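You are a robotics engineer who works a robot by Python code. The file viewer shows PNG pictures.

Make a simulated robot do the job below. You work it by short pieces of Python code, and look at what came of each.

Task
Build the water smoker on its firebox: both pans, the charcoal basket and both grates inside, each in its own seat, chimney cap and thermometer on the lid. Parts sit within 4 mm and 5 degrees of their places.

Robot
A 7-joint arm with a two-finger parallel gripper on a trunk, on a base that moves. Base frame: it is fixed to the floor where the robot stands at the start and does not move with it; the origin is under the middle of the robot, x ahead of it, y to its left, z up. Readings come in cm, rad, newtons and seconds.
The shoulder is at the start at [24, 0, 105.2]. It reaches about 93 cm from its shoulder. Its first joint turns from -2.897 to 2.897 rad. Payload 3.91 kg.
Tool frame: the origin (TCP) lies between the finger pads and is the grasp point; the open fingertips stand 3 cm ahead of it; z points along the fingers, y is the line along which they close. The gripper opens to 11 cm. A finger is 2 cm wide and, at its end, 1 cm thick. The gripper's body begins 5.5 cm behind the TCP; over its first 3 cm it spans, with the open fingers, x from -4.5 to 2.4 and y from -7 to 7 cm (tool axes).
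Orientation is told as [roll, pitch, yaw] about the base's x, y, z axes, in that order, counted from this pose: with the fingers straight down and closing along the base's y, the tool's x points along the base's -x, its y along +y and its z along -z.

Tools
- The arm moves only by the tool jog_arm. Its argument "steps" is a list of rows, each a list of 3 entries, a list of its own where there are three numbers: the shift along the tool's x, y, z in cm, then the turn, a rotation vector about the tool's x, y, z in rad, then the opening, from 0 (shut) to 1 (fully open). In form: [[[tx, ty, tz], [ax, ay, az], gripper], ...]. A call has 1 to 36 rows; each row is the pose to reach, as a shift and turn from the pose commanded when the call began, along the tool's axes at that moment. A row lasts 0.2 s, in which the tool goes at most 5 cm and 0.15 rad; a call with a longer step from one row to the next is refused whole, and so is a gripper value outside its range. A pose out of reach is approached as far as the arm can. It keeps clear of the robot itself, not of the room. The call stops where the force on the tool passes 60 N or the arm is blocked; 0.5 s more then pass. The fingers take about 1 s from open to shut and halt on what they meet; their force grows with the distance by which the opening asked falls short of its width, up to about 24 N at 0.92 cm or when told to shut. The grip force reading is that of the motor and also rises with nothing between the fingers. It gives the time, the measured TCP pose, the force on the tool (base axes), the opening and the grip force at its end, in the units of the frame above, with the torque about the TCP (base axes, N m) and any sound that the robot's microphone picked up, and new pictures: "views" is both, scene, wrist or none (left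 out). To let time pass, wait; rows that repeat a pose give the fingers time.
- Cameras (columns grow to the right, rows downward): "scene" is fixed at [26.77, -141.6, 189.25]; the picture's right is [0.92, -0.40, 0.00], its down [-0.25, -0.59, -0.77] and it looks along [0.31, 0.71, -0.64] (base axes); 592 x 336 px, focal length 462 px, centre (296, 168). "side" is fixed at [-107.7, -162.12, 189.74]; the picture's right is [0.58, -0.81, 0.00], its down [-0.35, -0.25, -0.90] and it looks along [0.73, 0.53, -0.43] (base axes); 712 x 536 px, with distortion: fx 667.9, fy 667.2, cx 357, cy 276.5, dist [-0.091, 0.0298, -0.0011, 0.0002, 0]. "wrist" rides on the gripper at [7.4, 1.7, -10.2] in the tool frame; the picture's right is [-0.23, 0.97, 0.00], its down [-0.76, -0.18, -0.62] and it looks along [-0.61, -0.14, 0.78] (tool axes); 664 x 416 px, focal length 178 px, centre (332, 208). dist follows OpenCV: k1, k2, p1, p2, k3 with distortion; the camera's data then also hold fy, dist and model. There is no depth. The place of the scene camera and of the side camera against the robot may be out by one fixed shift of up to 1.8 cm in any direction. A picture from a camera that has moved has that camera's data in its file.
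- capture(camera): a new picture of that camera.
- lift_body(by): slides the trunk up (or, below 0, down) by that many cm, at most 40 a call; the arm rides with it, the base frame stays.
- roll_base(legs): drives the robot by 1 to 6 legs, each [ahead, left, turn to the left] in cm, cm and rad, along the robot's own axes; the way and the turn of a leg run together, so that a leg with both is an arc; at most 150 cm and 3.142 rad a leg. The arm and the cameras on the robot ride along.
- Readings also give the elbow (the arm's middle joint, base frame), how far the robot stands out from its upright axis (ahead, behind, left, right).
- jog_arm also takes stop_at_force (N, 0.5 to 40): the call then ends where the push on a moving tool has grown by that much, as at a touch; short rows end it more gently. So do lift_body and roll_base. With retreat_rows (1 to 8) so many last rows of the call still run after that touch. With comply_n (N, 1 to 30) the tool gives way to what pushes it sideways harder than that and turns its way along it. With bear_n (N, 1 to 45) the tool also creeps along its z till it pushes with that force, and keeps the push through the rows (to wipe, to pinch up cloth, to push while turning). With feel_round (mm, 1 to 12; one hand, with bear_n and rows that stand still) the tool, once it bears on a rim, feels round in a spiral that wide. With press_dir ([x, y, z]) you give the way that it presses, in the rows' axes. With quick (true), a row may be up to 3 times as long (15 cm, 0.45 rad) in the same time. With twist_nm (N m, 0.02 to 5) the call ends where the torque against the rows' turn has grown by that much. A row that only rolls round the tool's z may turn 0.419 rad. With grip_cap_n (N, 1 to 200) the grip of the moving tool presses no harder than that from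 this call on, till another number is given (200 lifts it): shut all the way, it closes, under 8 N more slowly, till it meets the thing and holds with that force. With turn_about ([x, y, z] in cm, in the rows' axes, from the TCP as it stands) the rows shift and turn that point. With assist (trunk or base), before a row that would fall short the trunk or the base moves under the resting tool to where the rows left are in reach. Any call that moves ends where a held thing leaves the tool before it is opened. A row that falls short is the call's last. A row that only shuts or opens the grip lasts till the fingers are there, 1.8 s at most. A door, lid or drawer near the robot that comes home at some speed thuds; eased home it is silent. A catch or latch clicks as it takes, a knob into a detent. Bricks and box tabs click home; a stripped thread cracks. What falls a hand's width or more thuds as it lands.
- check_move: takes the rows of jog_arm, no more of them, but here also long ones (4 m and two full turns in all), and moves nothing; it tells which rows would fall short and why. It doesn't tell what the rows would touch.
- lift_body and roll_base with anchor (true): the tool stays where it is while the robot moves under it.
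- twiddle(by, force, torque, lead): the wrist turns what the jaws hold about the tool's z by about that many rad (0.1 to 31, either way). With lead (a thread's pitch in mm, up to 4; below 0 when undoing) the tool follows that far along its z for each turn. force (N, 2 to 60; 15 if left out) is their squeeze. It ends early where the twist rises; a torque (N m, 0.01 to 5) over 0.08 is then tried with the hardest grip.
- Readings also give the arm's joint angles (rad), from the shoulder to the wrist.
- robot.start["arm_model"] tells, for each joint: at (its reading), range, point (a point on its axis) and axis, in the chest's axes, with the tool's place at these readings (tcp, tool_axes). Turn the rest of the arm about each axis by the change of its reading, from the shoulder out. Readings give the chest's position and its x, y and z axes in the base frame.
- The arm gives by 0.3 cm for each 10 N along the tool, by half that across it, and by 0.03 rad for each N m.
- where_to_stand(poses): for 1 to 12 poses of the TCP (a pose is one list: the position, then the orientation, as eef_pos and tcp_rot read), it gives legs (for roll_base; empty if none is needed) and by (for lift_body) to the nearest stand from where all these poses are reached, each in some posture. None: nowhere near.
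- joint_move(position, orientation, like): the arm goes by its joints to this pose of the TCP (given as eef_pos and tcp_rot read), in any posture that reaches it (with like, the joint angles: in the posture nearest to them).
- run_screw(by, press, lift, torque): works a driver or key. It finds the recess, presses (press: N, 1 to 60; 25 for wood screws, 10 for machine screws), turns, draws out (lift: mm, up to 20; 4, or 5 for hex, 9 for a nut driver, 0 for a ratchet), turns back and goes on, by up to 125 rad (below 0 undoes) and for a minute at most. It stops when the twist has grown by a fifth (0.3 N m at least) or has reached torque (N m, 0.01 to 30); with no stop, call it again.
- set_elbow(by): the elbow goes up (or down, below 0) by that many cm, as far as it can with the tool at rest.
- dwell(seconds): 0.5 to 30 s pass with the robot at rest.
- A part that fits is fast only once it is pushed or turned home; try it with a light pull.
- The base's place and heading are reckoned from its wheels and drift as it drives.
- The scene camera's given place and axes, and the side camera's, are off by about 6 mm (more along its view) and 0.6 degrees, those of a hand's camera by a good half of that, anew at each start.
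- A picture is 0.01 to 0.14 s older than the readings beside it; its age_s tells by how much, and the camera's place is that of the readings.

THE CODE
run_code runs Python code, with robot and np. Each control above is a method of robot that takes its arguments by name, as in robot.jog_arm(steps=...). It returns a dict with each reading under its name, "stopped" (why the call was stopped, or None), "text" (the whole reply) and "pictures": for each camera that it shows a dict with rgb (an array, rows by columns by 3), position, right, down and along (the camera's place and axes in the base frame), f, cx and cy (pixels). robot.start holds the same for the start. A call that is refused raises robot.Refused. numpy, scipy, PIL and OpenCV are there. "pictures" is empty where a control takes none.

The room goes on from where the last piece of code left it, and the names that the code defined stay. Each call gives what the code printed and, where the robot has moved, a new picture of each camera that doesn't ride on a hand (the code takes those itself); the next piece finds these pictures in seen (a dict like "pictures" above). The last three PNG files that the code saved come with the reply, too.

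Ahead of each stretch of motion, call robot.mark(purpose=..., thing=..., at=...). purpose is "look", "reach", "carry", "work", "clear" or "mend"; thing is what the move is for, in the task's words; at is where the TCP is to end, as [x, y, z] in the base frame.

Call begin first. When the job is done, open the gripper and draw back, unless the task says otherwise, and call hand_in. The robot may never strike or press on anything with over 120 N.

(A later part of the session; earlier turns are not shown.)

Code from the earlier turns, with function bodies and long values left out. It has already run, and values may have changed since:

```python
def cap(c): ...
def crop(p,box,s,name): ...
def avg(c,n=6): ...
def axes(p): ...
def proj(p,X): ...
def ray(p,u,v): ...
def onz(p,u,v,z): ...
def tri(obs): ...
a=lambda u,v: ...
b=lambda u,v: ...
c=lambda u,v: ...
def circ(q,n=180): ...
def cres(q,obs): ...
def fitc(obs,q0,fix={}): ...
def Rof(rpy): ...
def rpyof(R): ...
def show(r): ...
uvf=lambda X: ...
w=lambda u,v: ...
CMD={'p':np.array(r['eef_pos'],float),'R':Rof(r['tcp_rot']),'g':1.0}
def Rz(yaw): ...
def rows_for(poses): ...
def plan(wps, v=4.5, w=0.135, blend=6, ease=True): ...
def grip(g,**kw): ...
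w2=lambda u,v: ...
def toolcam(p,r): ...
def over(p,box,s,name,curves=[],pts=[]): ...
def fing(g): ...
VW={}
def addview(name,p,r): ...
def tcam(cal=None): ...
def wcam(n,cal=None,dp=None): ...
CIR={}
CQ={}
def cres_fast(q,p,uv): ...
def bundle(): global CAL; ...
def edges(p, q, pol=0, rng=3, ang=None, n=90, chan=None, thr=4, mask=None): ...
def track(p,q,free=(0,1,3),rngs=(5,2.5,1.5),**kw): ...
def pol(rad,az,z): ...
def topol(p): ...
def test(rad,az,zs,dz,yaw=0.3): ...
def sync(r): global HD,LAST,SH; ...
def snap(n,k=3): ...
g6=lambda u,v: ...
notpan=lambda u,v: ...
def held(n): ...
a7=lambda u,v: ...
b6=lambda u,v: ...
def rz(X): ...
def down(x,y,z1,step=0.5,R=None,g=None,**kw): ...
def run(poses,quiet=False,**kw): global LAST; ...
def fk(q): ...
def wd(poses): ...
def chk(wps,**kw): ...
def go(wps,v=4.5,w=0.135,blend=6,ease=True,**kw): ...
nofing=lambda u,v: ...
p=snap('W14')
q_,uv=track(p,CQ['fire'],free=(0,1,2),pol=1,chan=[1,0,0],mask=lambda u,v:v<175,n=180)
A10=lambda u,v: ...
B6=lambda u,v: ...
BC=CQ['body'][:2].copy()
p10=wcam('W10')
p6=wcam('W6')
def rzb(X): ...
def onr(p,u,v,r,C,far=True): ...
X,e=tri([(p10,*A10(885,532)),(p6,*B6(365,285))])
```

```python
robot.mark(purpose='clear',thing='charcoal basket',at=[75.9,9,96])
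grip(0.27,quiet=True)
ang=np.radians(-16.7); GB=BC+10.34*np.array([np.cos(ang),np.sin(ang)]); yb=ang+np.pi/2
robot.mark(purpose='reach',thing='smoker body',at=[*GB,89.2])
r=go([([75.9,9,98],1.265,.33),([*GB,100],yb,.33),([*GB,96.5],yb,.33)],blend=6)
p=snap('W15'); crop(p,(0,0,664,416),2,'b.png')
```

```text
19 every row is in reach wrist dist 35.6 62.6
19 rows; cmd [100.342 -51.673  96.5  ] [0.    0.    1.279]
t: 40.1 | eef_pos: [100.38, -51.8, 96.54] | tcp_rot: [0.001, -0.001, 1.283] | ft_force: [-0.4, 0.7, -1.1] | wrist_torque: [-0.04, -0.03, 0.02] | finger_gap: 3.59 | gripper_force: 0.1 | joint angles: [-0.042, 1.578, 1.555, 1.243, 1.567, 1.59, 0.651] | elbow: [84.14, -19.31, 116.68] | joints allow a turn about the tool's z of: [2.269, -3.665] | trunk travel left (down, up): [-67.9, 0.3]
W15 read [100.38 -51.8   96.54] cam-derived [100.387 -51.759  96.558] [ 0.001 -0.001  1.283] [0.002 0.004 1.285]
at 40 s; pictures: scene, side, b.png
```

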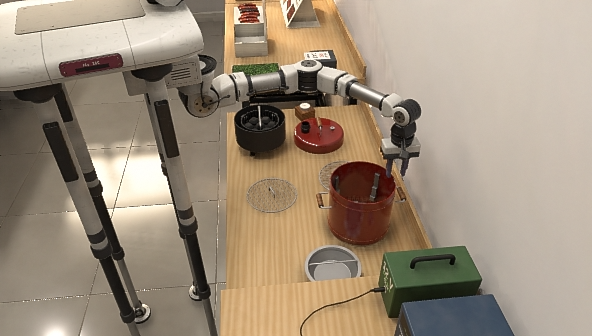

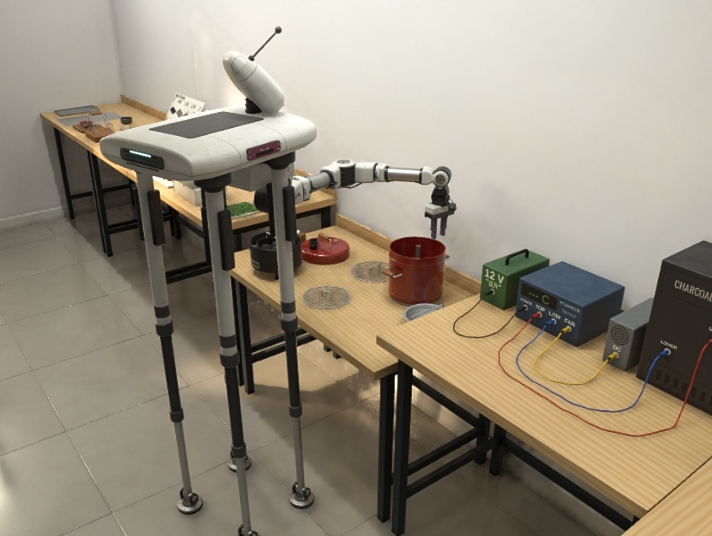

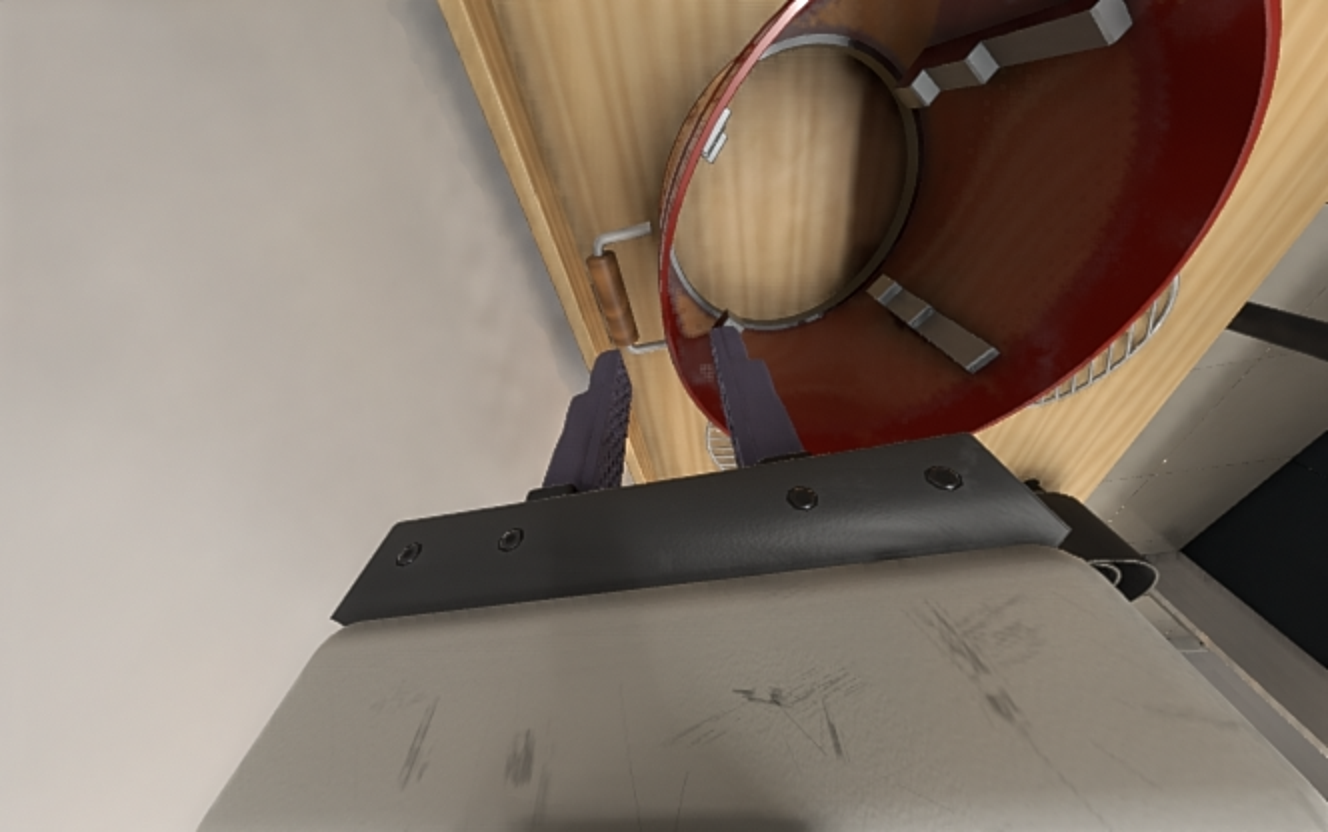

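```python
p15=wcam('W15')
CIR['body']['W15']=np.array([[797,5],[745,62],[700,137],[672,212],[663,280],[672,350],[705,410],[1000,415],[1100,350],[1200,243],[1250,140],[1273,30]])/2
bundle(); BC=CQ['body'][:2].copy(); p15=wcam('W15')
qs,uvs=track(p15,[*BC,72.1,9.6],pol=-1,chan=[1,0,-1],ang=[(-20,100),(130,195),(220,260)])
over(p15,(320,0,650,230),4,'a.png',[proj(p15,circ(CQ['body'])),proj(p15,circ(qs))])
crop(p15,(430,0,580,70),8,'b.png'); crop(p15,(420,125,520,200),10,'c.png')
```

```text
cal [-0.105 -0.321  0.11  -0.005  0.002 -0.003] sd [0.055 0.029 0.104 0.001 0.001 0.001] fing [-0.05   0.103 -0.005] cost 77.26521989326841
knob [ 50.111 -59.605  75.829] [0.136 0.19  0.696]
tc [ 38.224 -65.129  72.834] [0.16  0.222 0.525]
nc [ 37.901 -65.986  86.203] [0.09  0.125 0.189]
ash [ 50.283 -59.853  73.498   6.977] [0.056 0.065 0.173 0.038]
fire [75.833  9.057 85.467 10.455] [0.046 0.042 0.107 0.041]
g1 [ 68.519 -22.655  72.253   9.443] [0.056 0.06  0.112 0.018]
body [ 90.442 -48.793  91.88   10.343] [0.055 0.068 0.111 0.026]
 track [ 90.411 -48.732  72.1     9.859] 29 / 36 rms 0.3
at 40 s; pictures: a.png, b.png, c.png
```

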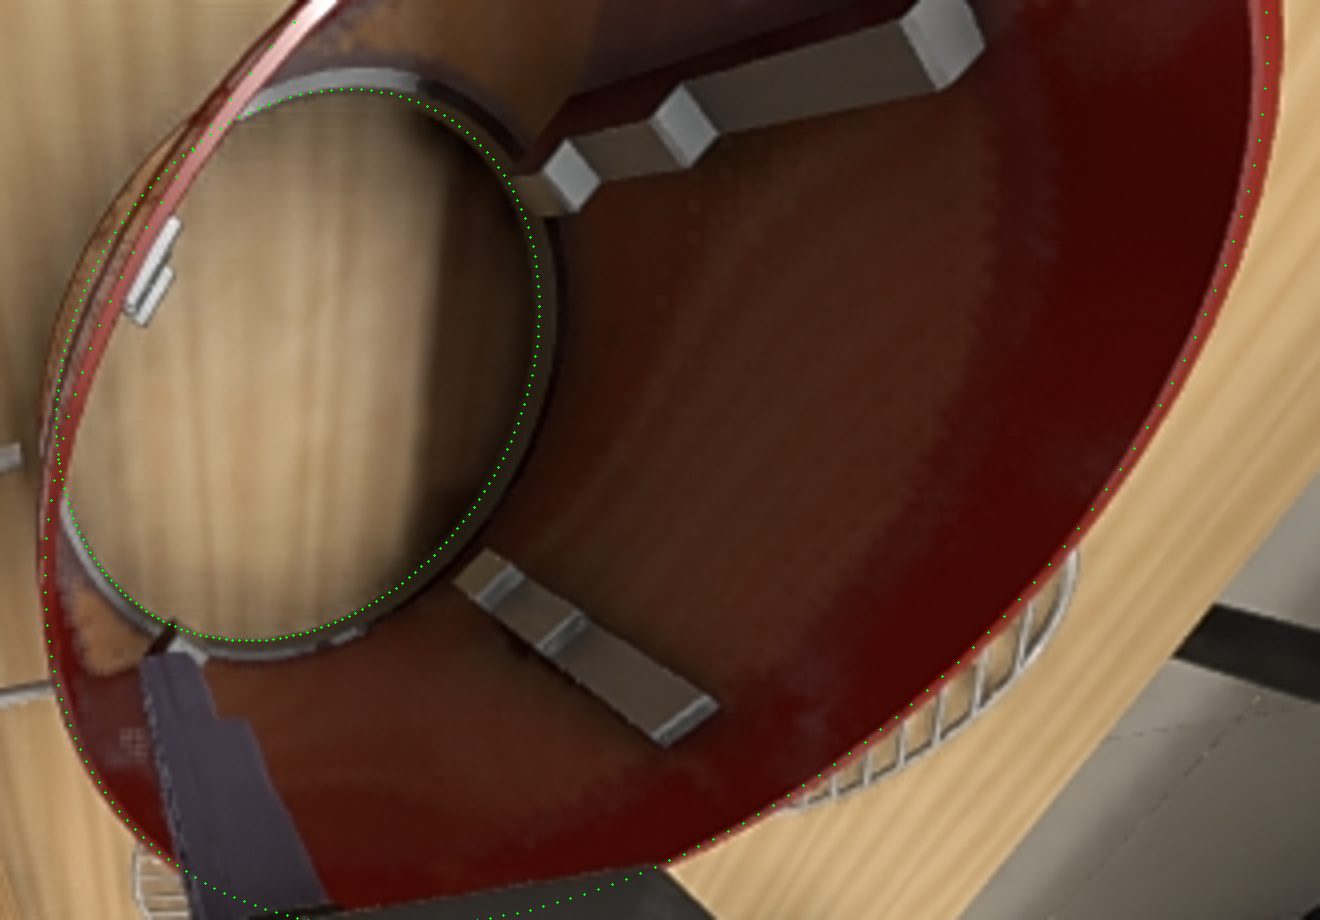

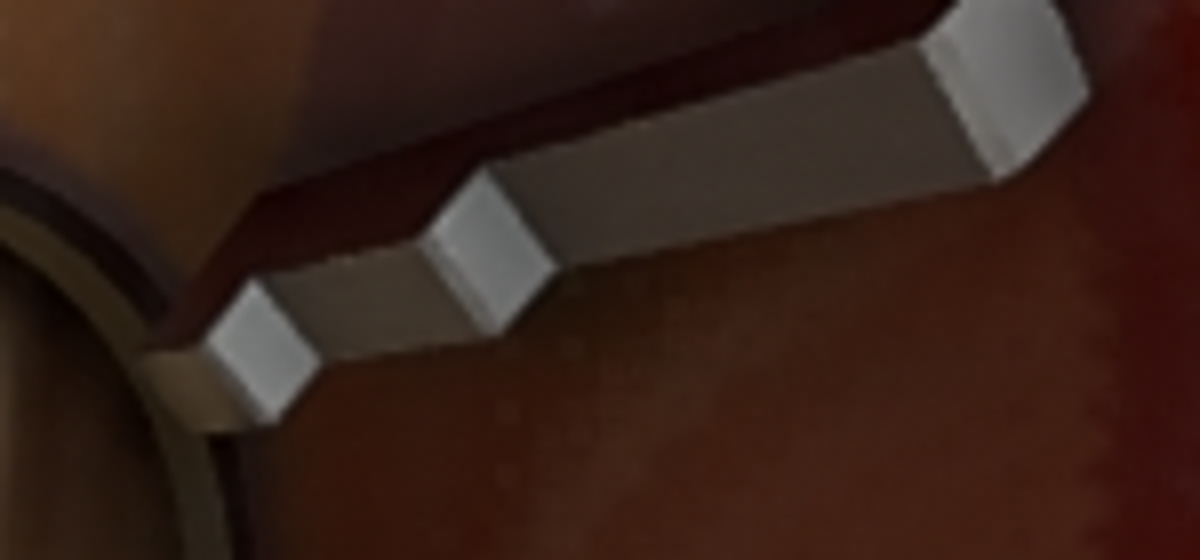

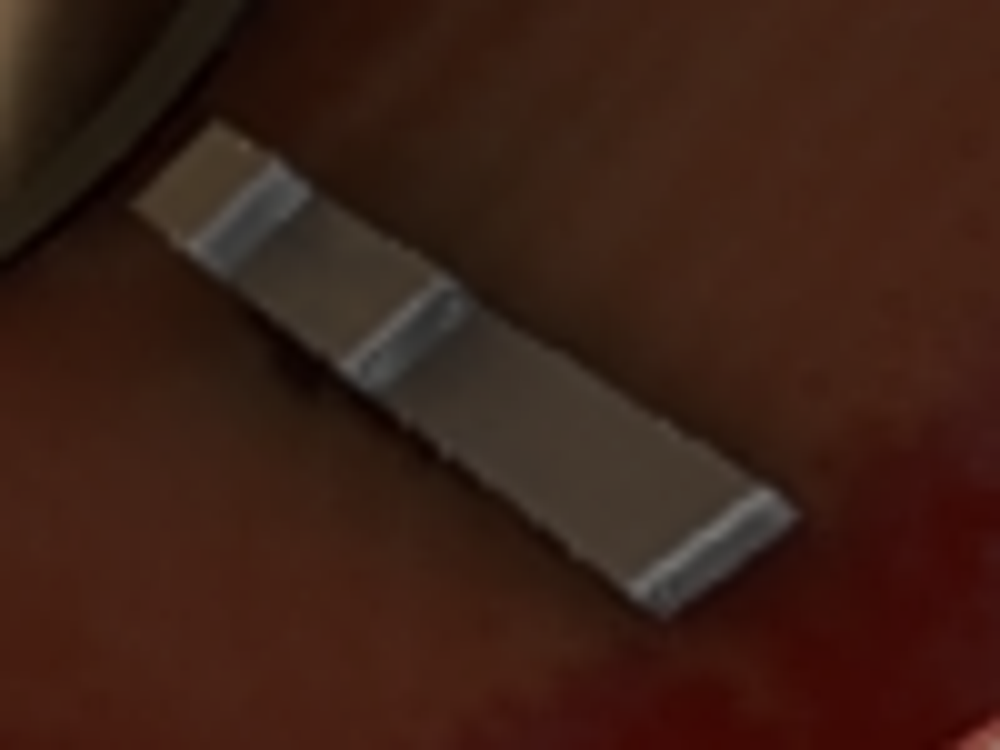

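```python
Bp=lambda u,v:(p15,430+u/8,v/8)
X=onr(*Bp(1090,92),10.22,BC); print('top',rzb(X)); X=onz(*Bp(1000,180),X[2]); print(rzb(X))
X=onr(*Bp(560,268),rzb(X)[0],BC); print('mid',rzb(X)); X=onz(*Bp(493,338),X[2]); print(rzb(X))
X=onr(*Bp(322,360),rzb(X)[0],BC); print('low',rzb(X)); X=onz(*Bp(268,425),X[2]); print(rzb(X))
S2,D2=avg('scene'),avg('side')
ang=np.radians(-16.7); GB=BC+10.34*np.array([np.cos(ang),np.sin(ang)])
r=go([([GB[0]-.03,GB[1]+.08,88.9],yb,.22)],v=3,quiet=True)
r=grip(0)
p=snap('W16'); crop(p,(0,0,664,416),2,'b.png')
```

```text
top [  10.22  -156.851   88.38 ]
[   9.564 -157.045   88.38 ]
mid [   9.564 -157.097   83.049]
[   8.795 -157.165   83.049]
low [   8.795 -156.726   79.701]
[   7.977 -157.188   79.701]
5 every row is in reach wrist dist 62.6 62.9
1 rows; cmd [100.316 -51.685  88.9  ] [0.    0.    1.279]
t: 42.4 | eef_pos: [100.4, -51.72, 88.93] | tcp_rot: [-0.001, -0.001, 1.281] | ft_force: [-1.3, 0.5, 0.6] | mean force: [-0.3, -0.2, 0.16] | wrist_torque: [-0.02, -0.08, -0.11] | finger_gap: 0.31 | gripper_force: 24.1 | joint angles: [-0.035, 1.482, 1.63, 1.223, 1.635, 1.485, 0.661] | elbow: [84.03, -19.73, 112.93] | joints allow a turn about the tool's z of: [2.269, -3.665] | trunk travel left (down, up): [-67.9, 0.3]
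W16 read [100.4  -51.72  88.93] cam-derived [100.379 -51.718  88.974] [-0.001 -0.001  1.281] [-0.     0.001  1.282]
at 42 s; pictures: scene, side, b.png
```

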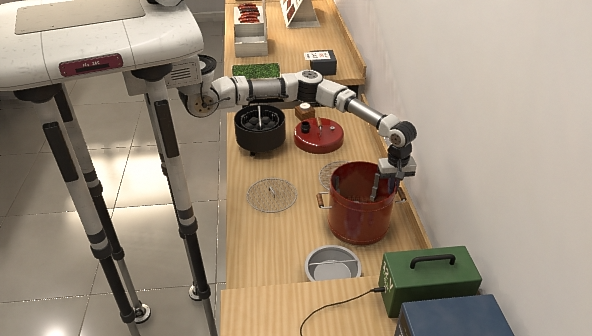

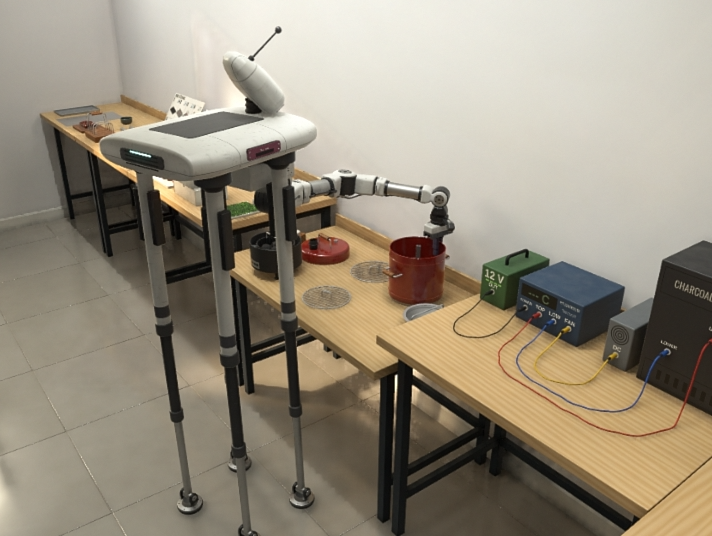

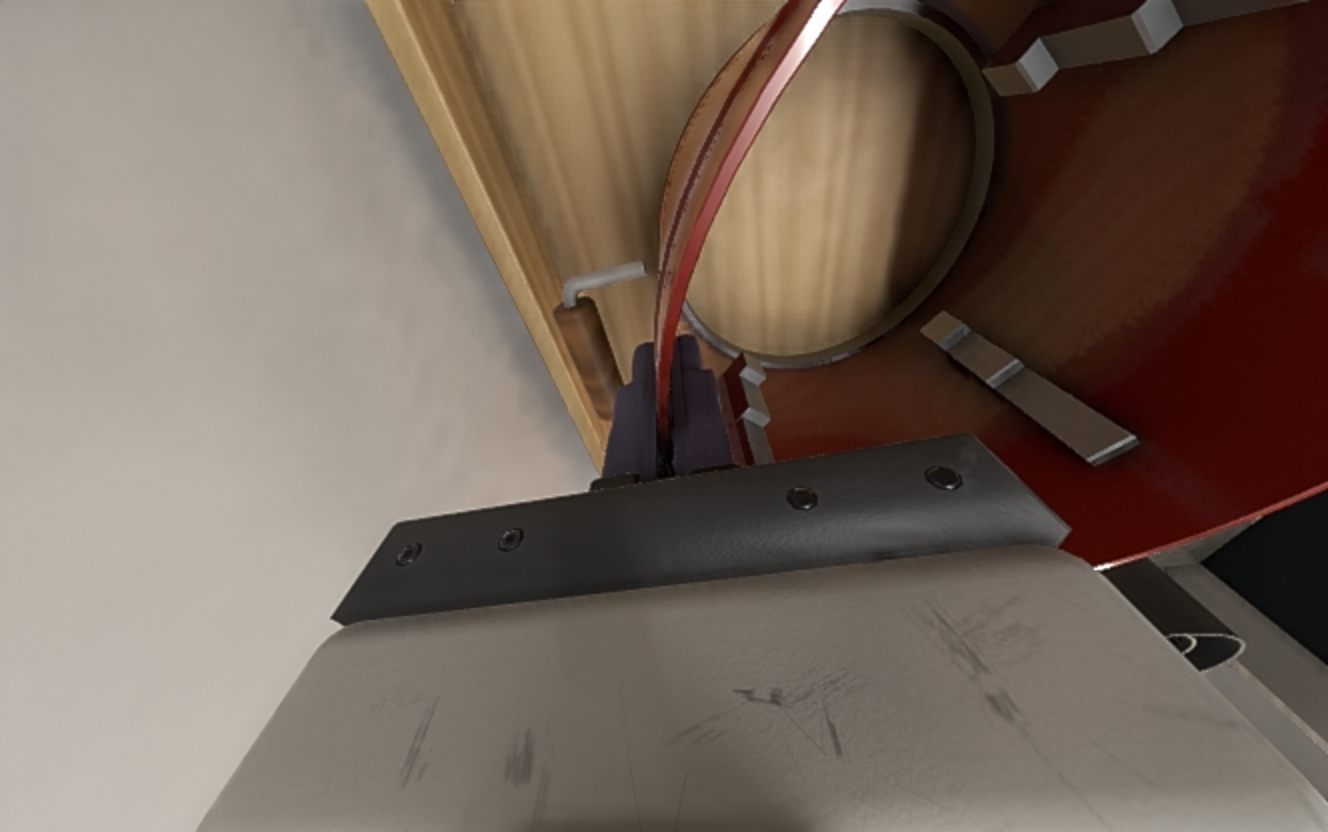

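```python
robot.mark(purpose='carry',thing='smoker body',at=[85.7,6.1,101.2])
r=go([(CMD['p']+[0,0,7],yb,0)],v=2)
p=snap('W17'); crop(p,(0,0,664,416),2,'b.png')
crop(avg('scene',3),(290,100,440,270),6,'a.png')
```

```text
6 every row is in reach wrist dist 62.6 62.9
6 rows; cmd [100.316 -51.685  95.9  ] [0.    0.    1.279]
t: 44.1 | eef_pos: [100.45, -51.89, 95.88] | tcp_rot: [-0.005, 0.003, 1.283] | ft_force: [0.4, -0.1, -12.3] | wrist_torque: [-0.31, -1.1, 0.03] | finger_gap: 0.31 | gripper_force: 24.3 | joint angles: [-0.044, 1.576, 1.569, 1.243, 1.569, 1.567, 0.656] | elbow: [84.14, -19.15, 116.35] | joints allow a turn about the tool's z of: [2.269, -3.665] | trunk travel left (down, up): [-67.9, 0.3]
W17 read [100.45 -51.89  95.88] cam-derived [100.681 -51.861  95.896] [-0.005  0.003  1.283] [-0.006  0.006  1.282]
at 44 s; pictures: scene, side, b.png, a.png
```

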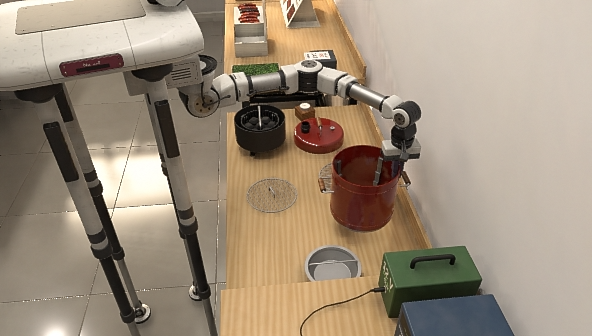

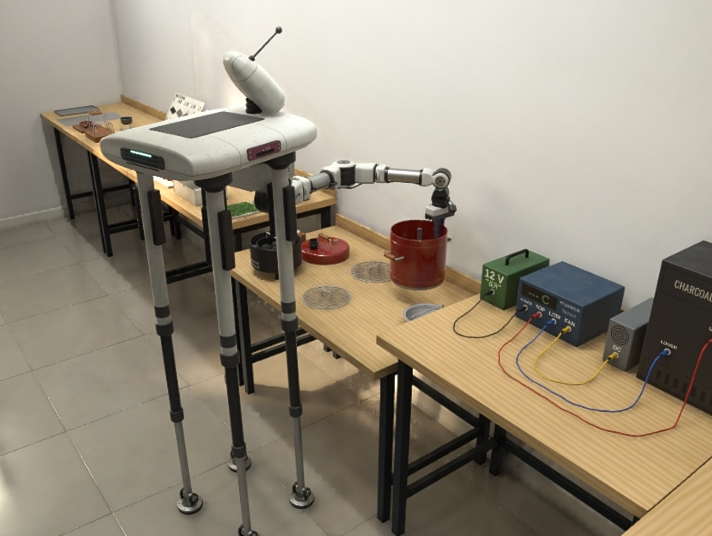

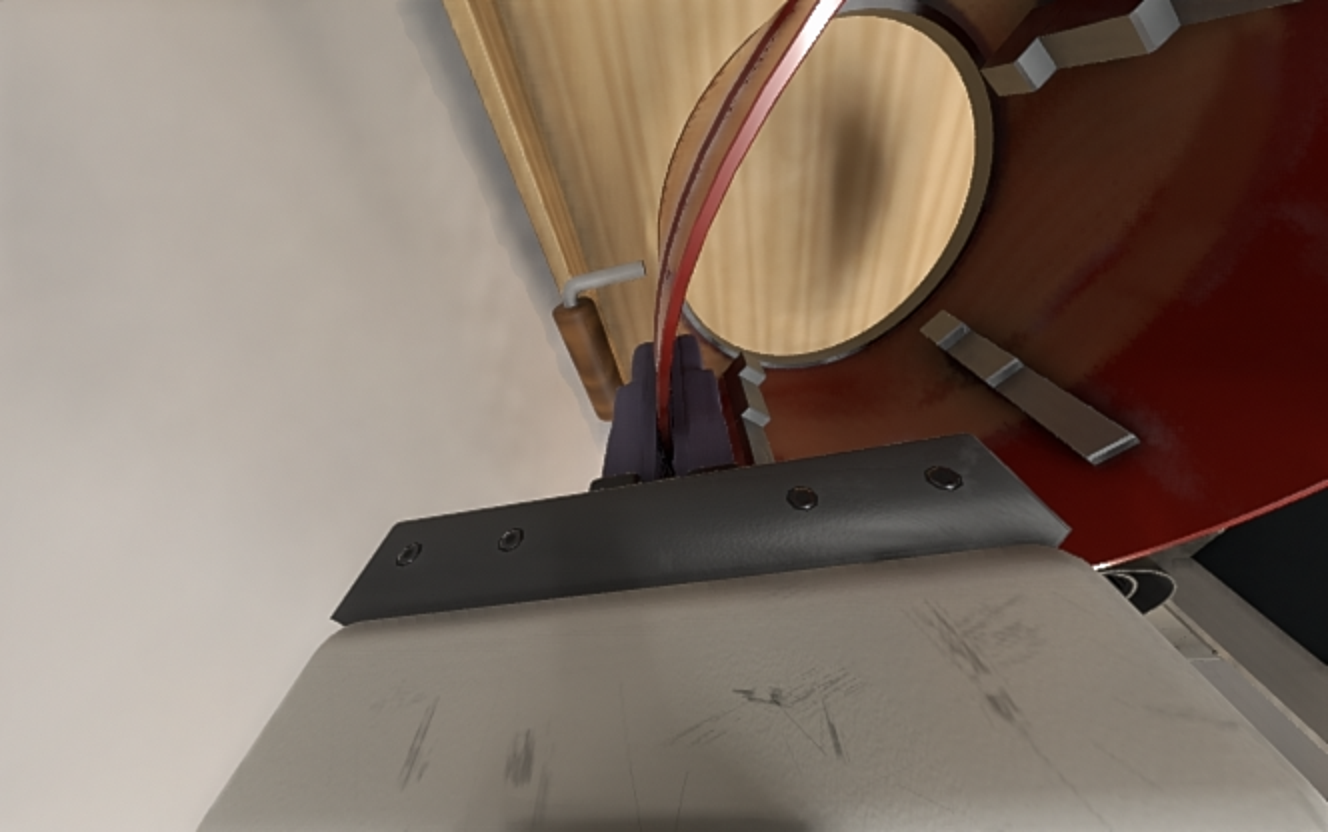

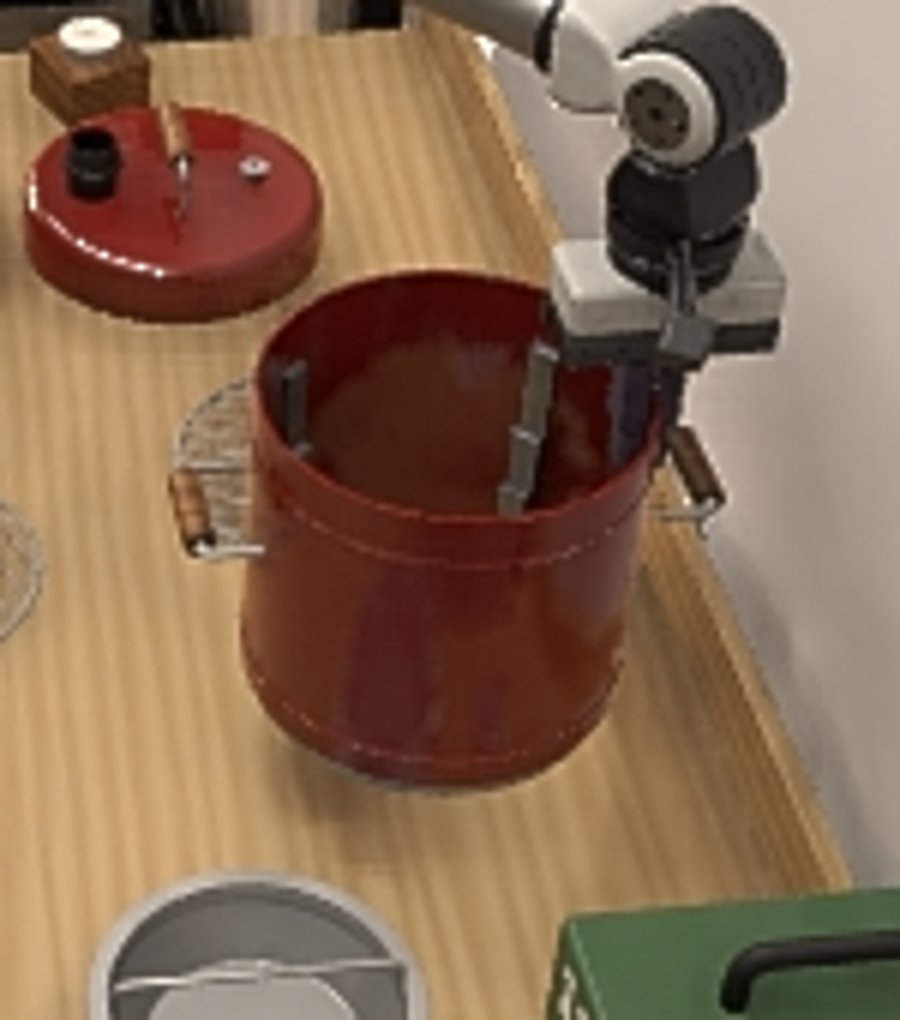

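```python
h=held('W17'); qsp,uv=track(h,[0,-10.34,-16.8,9.86],pol=-1,chan=[1,0,0],mask=lambda u,v:u>345+max(0,150-v)*.55)
FB=CQ['fire'][:2].copy()
def tcp_for(center,qh,R): 
    off=R@np.array([qh[0],-qh[1],-qh[2]]); return np.array(center)-off
T=tcp_for([*FB,86.5],qsp,Rz(yb)); print(T)
r=go([([99,-46,106],yb,0),([T[0],T[1],107],yb,0),(T,yb,0)],v=3,blend=5)
p=snap('W18'); crop(p,(0,0,664,416),2,'b.png')
crop(avg('scene',3),(215,30,345,170),7,'a.png')
```

```text
track [  0.02  -10.24  -16.8     9.738] 60 / 60 rms 0.11
[ 85.648   6.134 103.3  ]
25 every row is in reach wrist dist 43.5 62.1
25 rows; cmd [ 85.648   6.134 103.3  ] [0.    0.    1.279]
t: 49.7 | eef_pos: [85.64, 6.09, 103.3] | tcp_rot: [-0.004, 0.003, 1.281] | ft_force: [0.7, 0.4, -11.1] | wrist_torque: [-0.35, -1.08, 0.02] | finger_gap: 0.31 | gripper_force: 24.0 | joint angles: [-1.571, 1.674, 1.431, 2.004, 1.417, 1.651, 1.408] | elbow: [51.88, 18.64, 120.31] | joints allow a turn about the tool's z of: [1.571, -3.665] | trunk travel left (down, up): [-67.9, 0.3]
W18 read [ 85.64   6.09 103.3 ] cam-derived [ 85.794   6.017 103.168] [-0.004  0.003  1.281] [-0.002  0.006  1.28 ]
at 50 s; pictures: scene, side, b.png, a.png
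```

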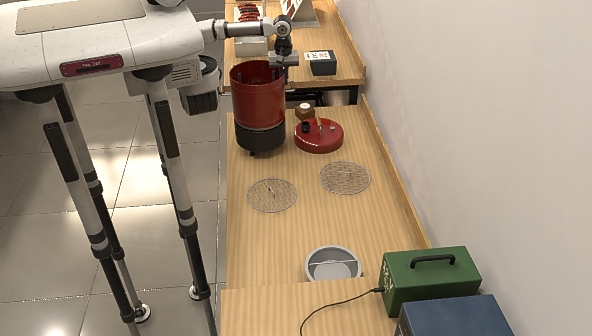

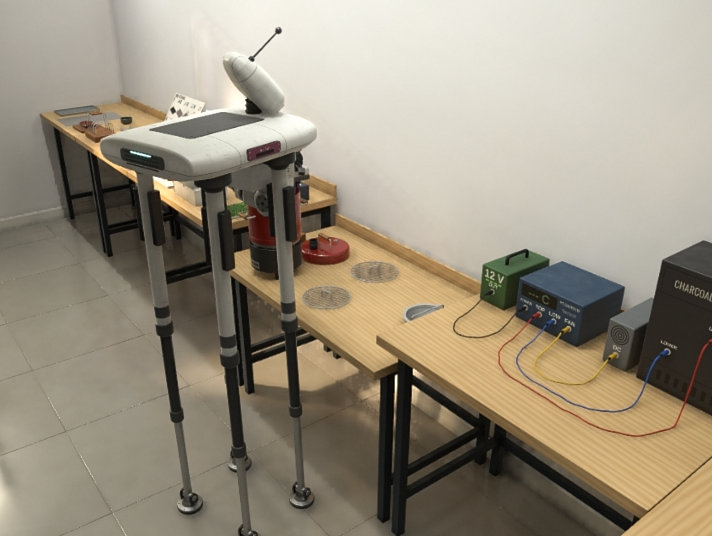

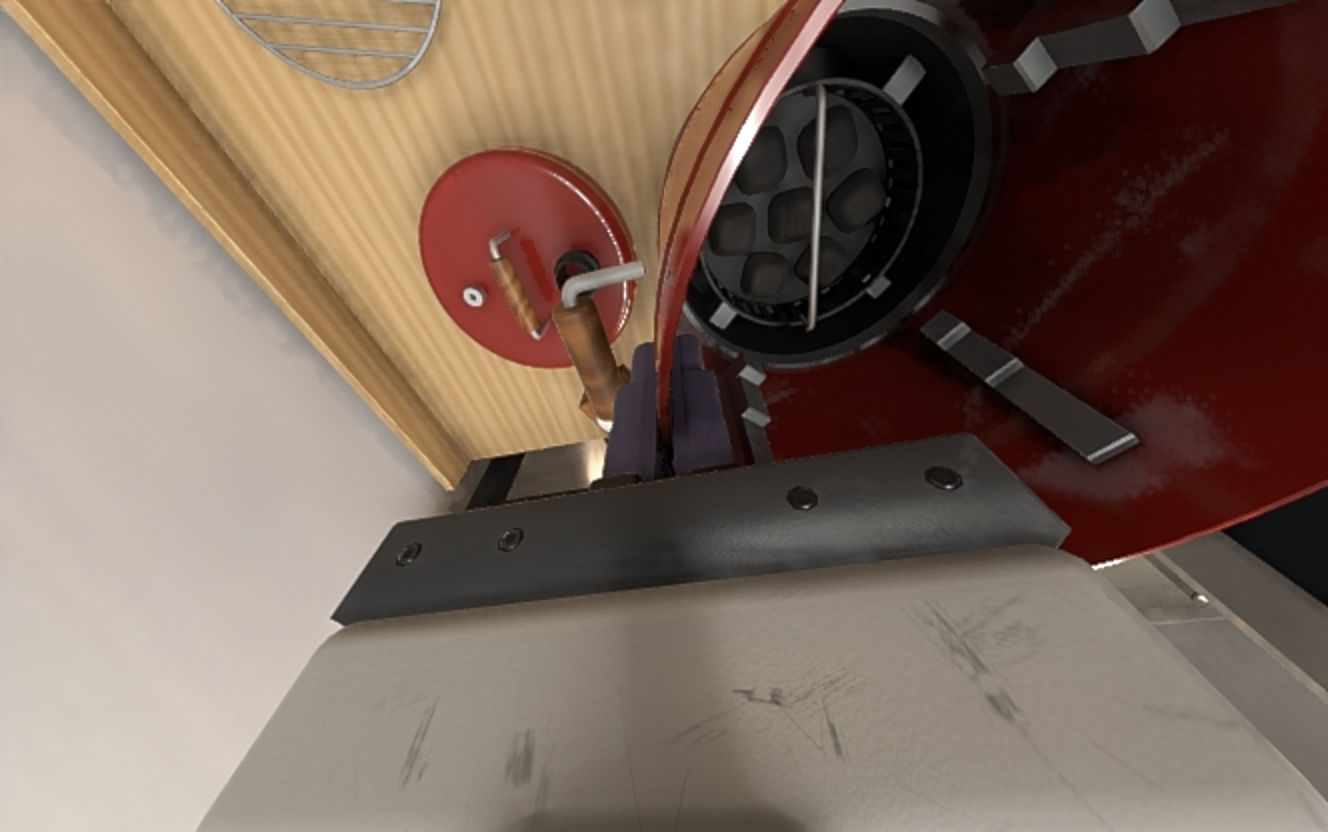

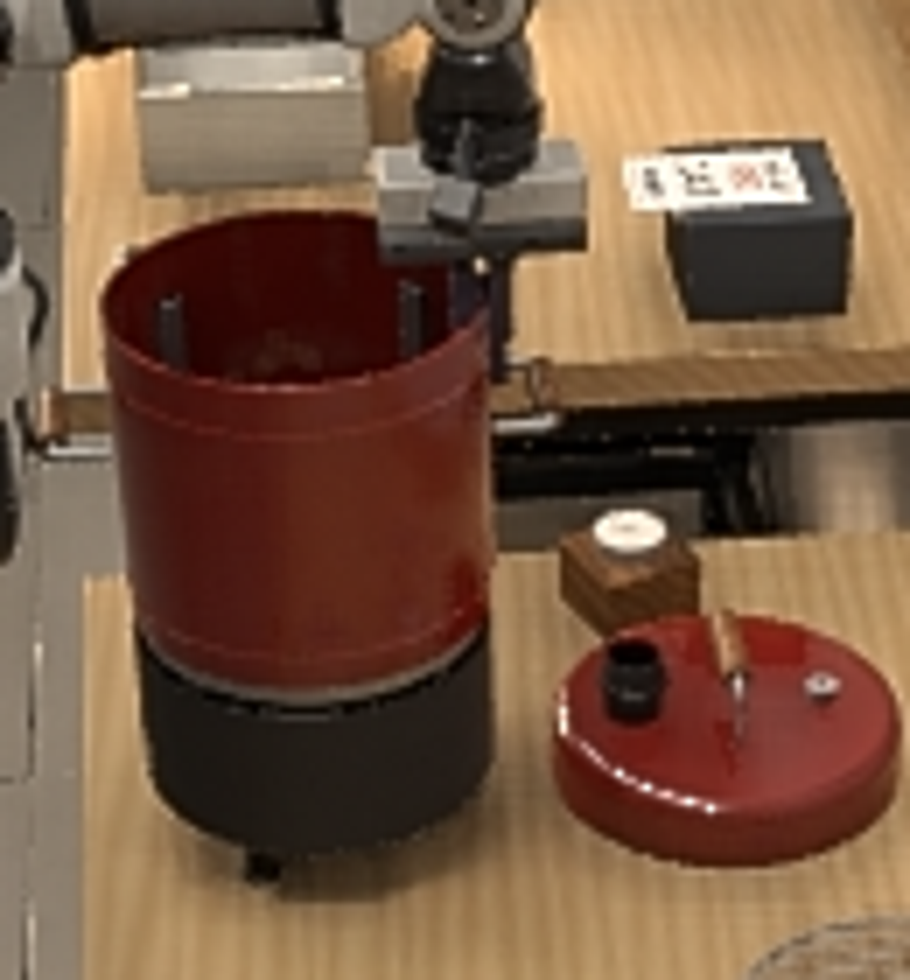

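```python
p=wcam('W18'); m=lambda u,v:u>348+max(0,150-v)*.55
qb,uvb=track(p,[*FB,84.42,7.7],free=(0,1),rngs=(3,1.5),pol=-1,mask=m,n=120)
qs2,uvs=track(p,[*FB,86.45,9.74],free=(0,1,3),rngs=(3,1.5),pol=1,mask=m,n=120,thr=2)
print(VW['W18']['p']+VW['W18']['R']@[qsp[0],-qsp[1],-qsp[2]])
# firebox post corners from W14 vs here
p14=wcam('W14'); C=[onz(p14,u/2,v/2,82.4) for u,v in[(824,69),(858,104),(811,171),(776,143)]]
over(p,(330,0,510,190),6,'a.png',[proj(p,circ(qb)),proj(p,circ(qs2))],proj(p,np.array(C)))
```

```text
track [75.765  9.208 84.42   7.7  ] 46 / 67 rms 0.27
 track [75.947  8.8   86.45   9.678] 77 / 77 rms 0.12
[75.927  8.876 86.403]
at 50 s; pictures: a.png
```

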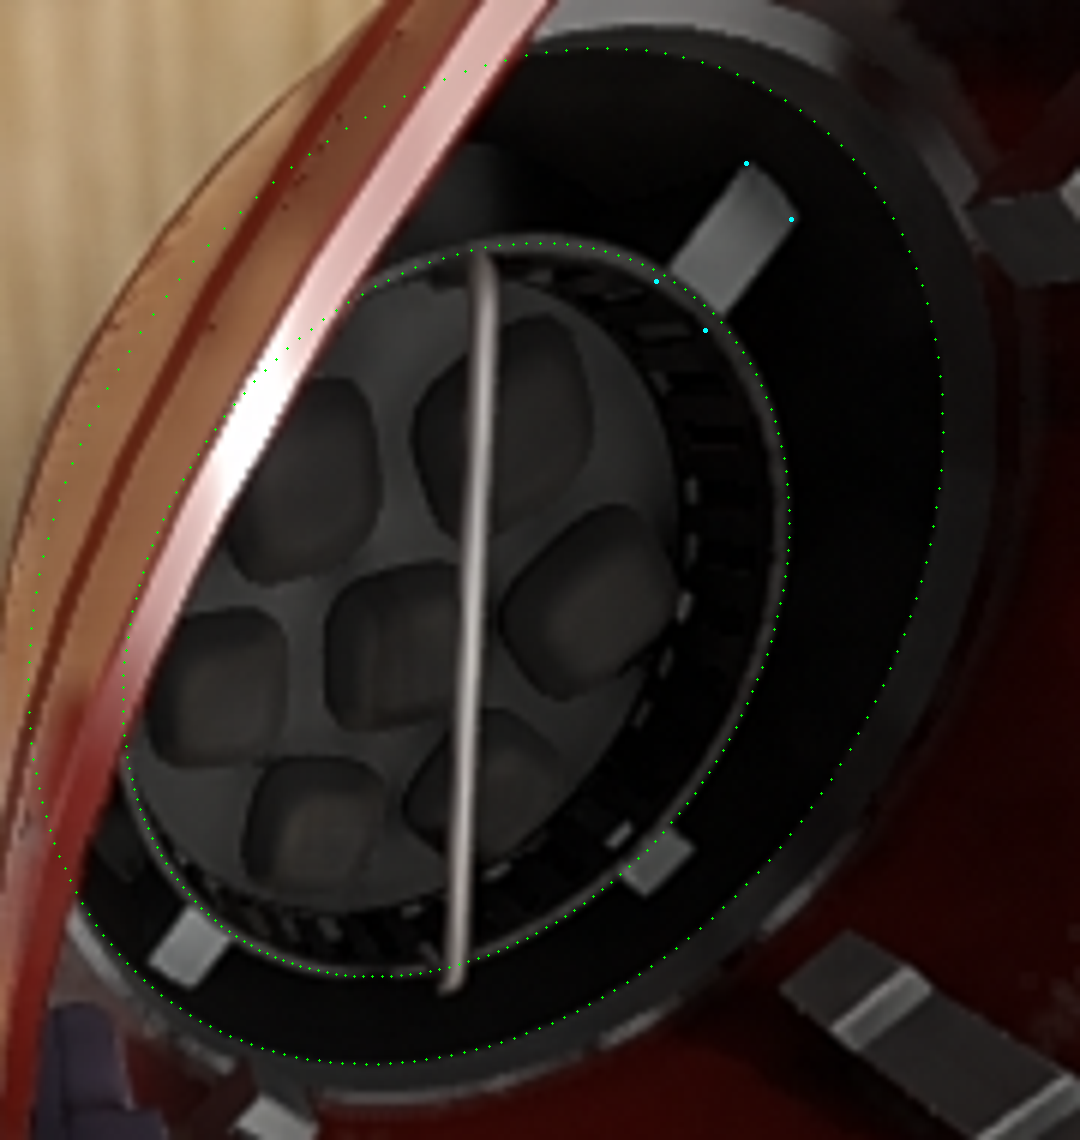

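```python
qb,uvb=track(p,[75.75,9.1,84.42,7.8],free=(0,1,3),rngs=(3,1.5),pol=-1,mask=m,n=120)
d=np.array([-0.18,0.23])
r=down(CMD['p'][0]+d[0],CMD['p'][1]+d[1],100.3,step=0.3,stop_at_force=10)
p=snap('W19'); crop(p,(0,0,664,416),2,'b.png')
crop(avg('scene',3),(215,30,345,170),7,'a.png')
```

```text
track [75.872  9.129 84.42   7.813] 70 / 71 rms 0.14
11 rows; cmd [ 85.468   6.364 101.27 ] [0.    0.    1.279]
t: 52.4 | eef_pos: [85.5, 6.22, 101.27] | tcp_rot: [0.002, -0.001, 1.28] | ft_force: [0.5, -0.1, -8.8] | wrist_torque: [-0.34, -1.11, -0.04] | finger_gap: 0.31 | gripper_force: 24.1 | joint angles: [-1.573, 1.653, 1.47, 2.011, 1.454, 1.628, 1.412] | elbow: [51.73, 18.49, 119.41] | joints allow a turn about the tool's z of: [1.571, -4.363] | trunk travel left (down, up): [-67.6, 0.7] | stopped in row 11: the force on the tool changed by as much as was asked; the commanded pose now lies on the row's line, as far along as the tool got
W19 read [ 85.5    6.22 101.27] cam-derived [ 85.773   6.242 101.185] [ 0.002 -0.001  1.28 ] [0.002 0.003 1.28 ]
at 52 s; pictures: scene, side, b.png, a.png
```

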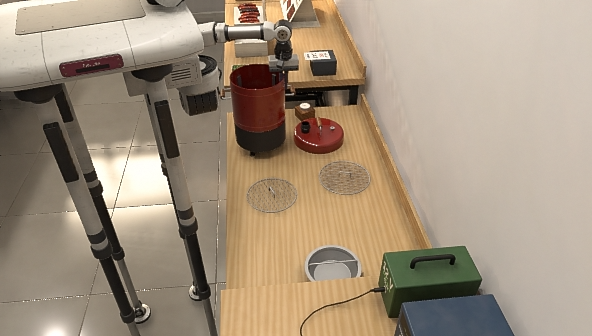

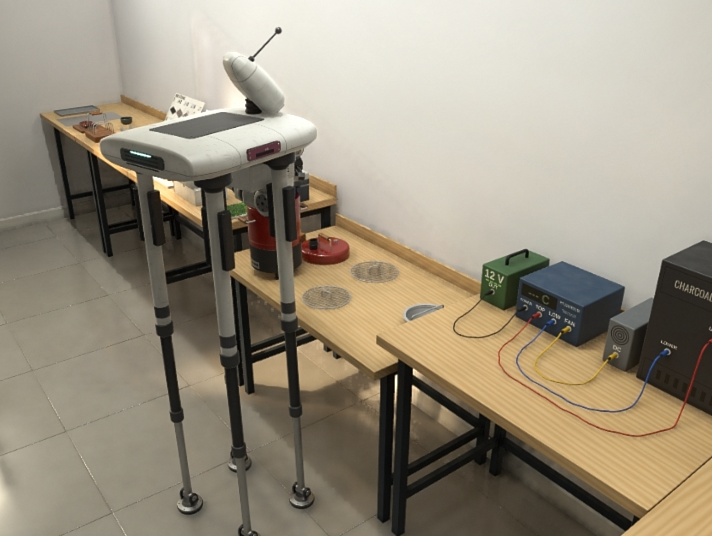

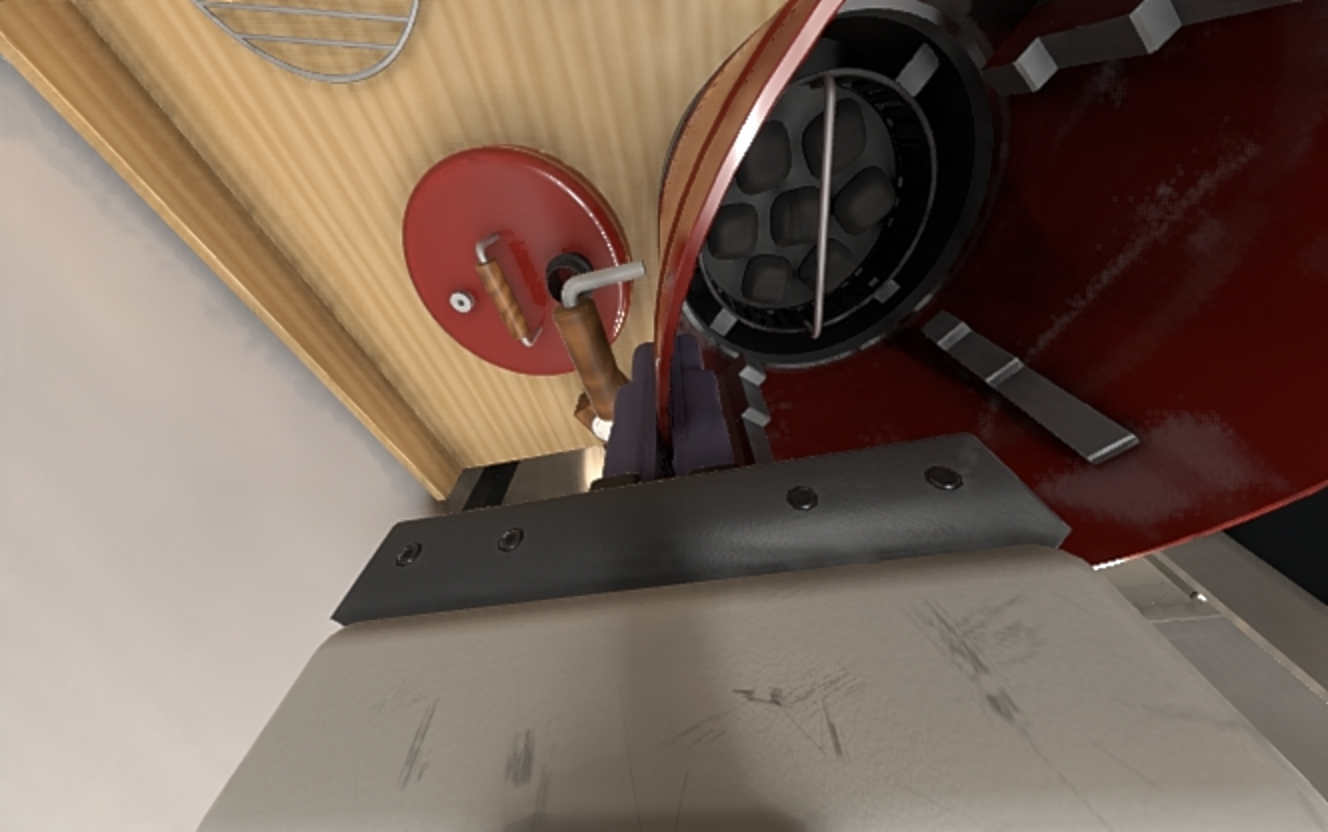

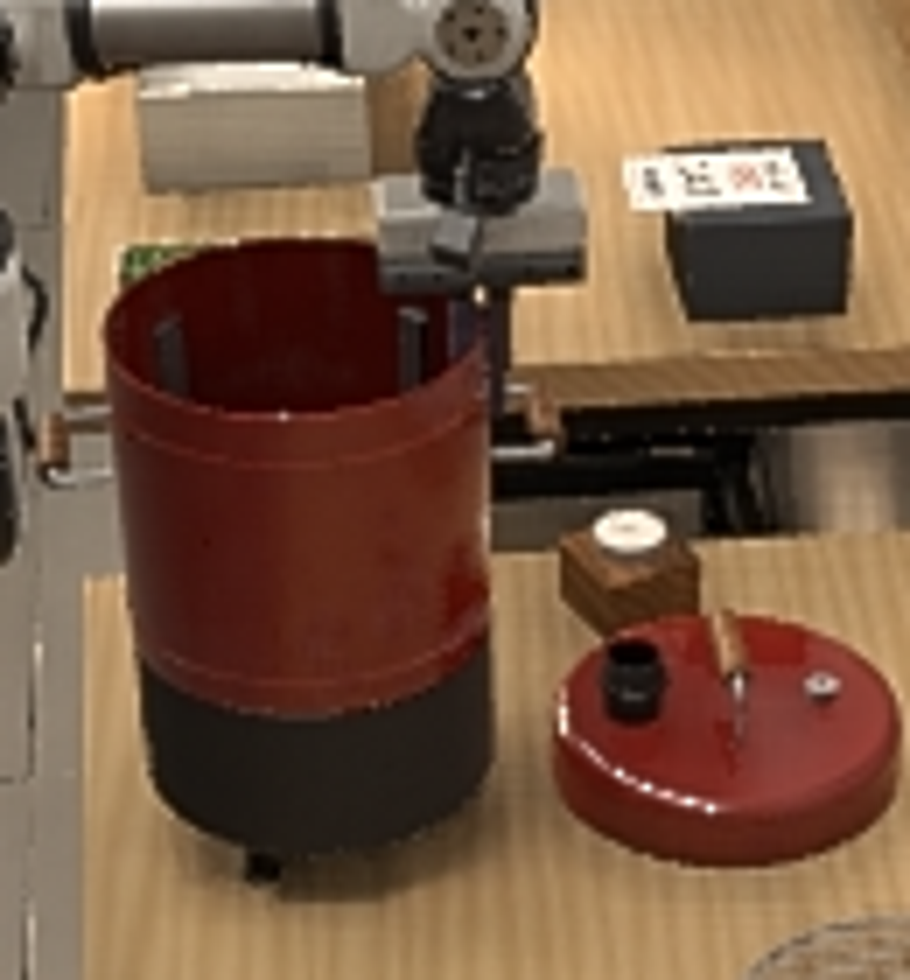

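```python
qb,uvb=track(p,[75.85,9.1,84.42,7.8],free=(0,1,3),rngs=(3,1.5),pol=-1,mask=m,n=120)
qs2,uvs=track(p,[*FB,84.42,9.7],free=(0,1,3),rngs=(3,1.5),pol=1,mask=m,n=120,thr=2)
p1=wcam('W1'); A_=onz(p1,220+577/5,130+205/5,78);B_=onz(p1,220+624/5,130+398/5,78); yw=np.arctan2(*(B_-A_)[1::-1])+np.pi; print(A_,B_,yw)
qw,uv=track(p1,[72.6,-64.5,76.4,8.7],pol=1,chan=[1,0,-1])
qw,uv=track(wcam('W11'),[72.6,-64.5,76.4,qw[3]],free=(0,1),rngs=(8,4,2),pol=1,chan=[1,0,-1])
robot.mark(purpose='clear',thing='smoker body',at=[85.5,6.3,110])
grip(0.27,quiet=True)
robot.mark(purpose='reach',thing='water pan',at=[*qw[:2],80.5])
r=go([([85.5,6.3,112],yb,.35),([84,-16,110],yb+.4,.35),([*qw[:2],93],yw,.35),([*qw[:2],86],yw,.35)],blend=5)
p=snap('W20'); crop(p,(0,0,664,416),2,'b.png')
```

```text
track [75.871  9.036 84.42   7.769] 72 / 72 rms 0.15
 track [75.743  9.138 84.42   9.715] 73 / 75 rms 0.12
[ 66.127 -62.303  78.   ] [ 79.234 -66.318  78.   ] 2.844281866889152
 track [ 72.522 -64.285  76.4     8.735] 90 / 90 rms 0.17
 track [ 72.369 -64.432  76.4     8.735] 32 / 34 rms 0.32
22 every row is in reach wrist dist 36.1 54.0
22 rows; cmd [ 72.369 -64.432  86.   ] [0.    0.    2.844]
t: 57.9 | eef_pos: [72.38, -64.55, 86.18] | tcp_rot: [-0.001, 0.002, 2.849] | ft_force: [-0.5, 0.1, 0.4] | wrist_torque: [-0.02, -0.02, 0.01] | finger_gap: 3.83 | gripper_force: 0.1 | joint angles: [0.319, 1.695, 1.93, 1.649, 1.47, 1.204, -1.641] | elbow: [80.96, -31.62, 119.44] | joints allow a turn about the tool's z of: [4.538, -1.396] | trunk travel left (down, up): [-67.6, 0.7]
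W20 read [ 72.38 -64.55  86.18] cam-derived [ 72.645 -64.611  86.11 ] [-0.001  0.002  2.849] [0.002 0.005 2.848]
at 58 s; pictures: scene, side, b.png
```

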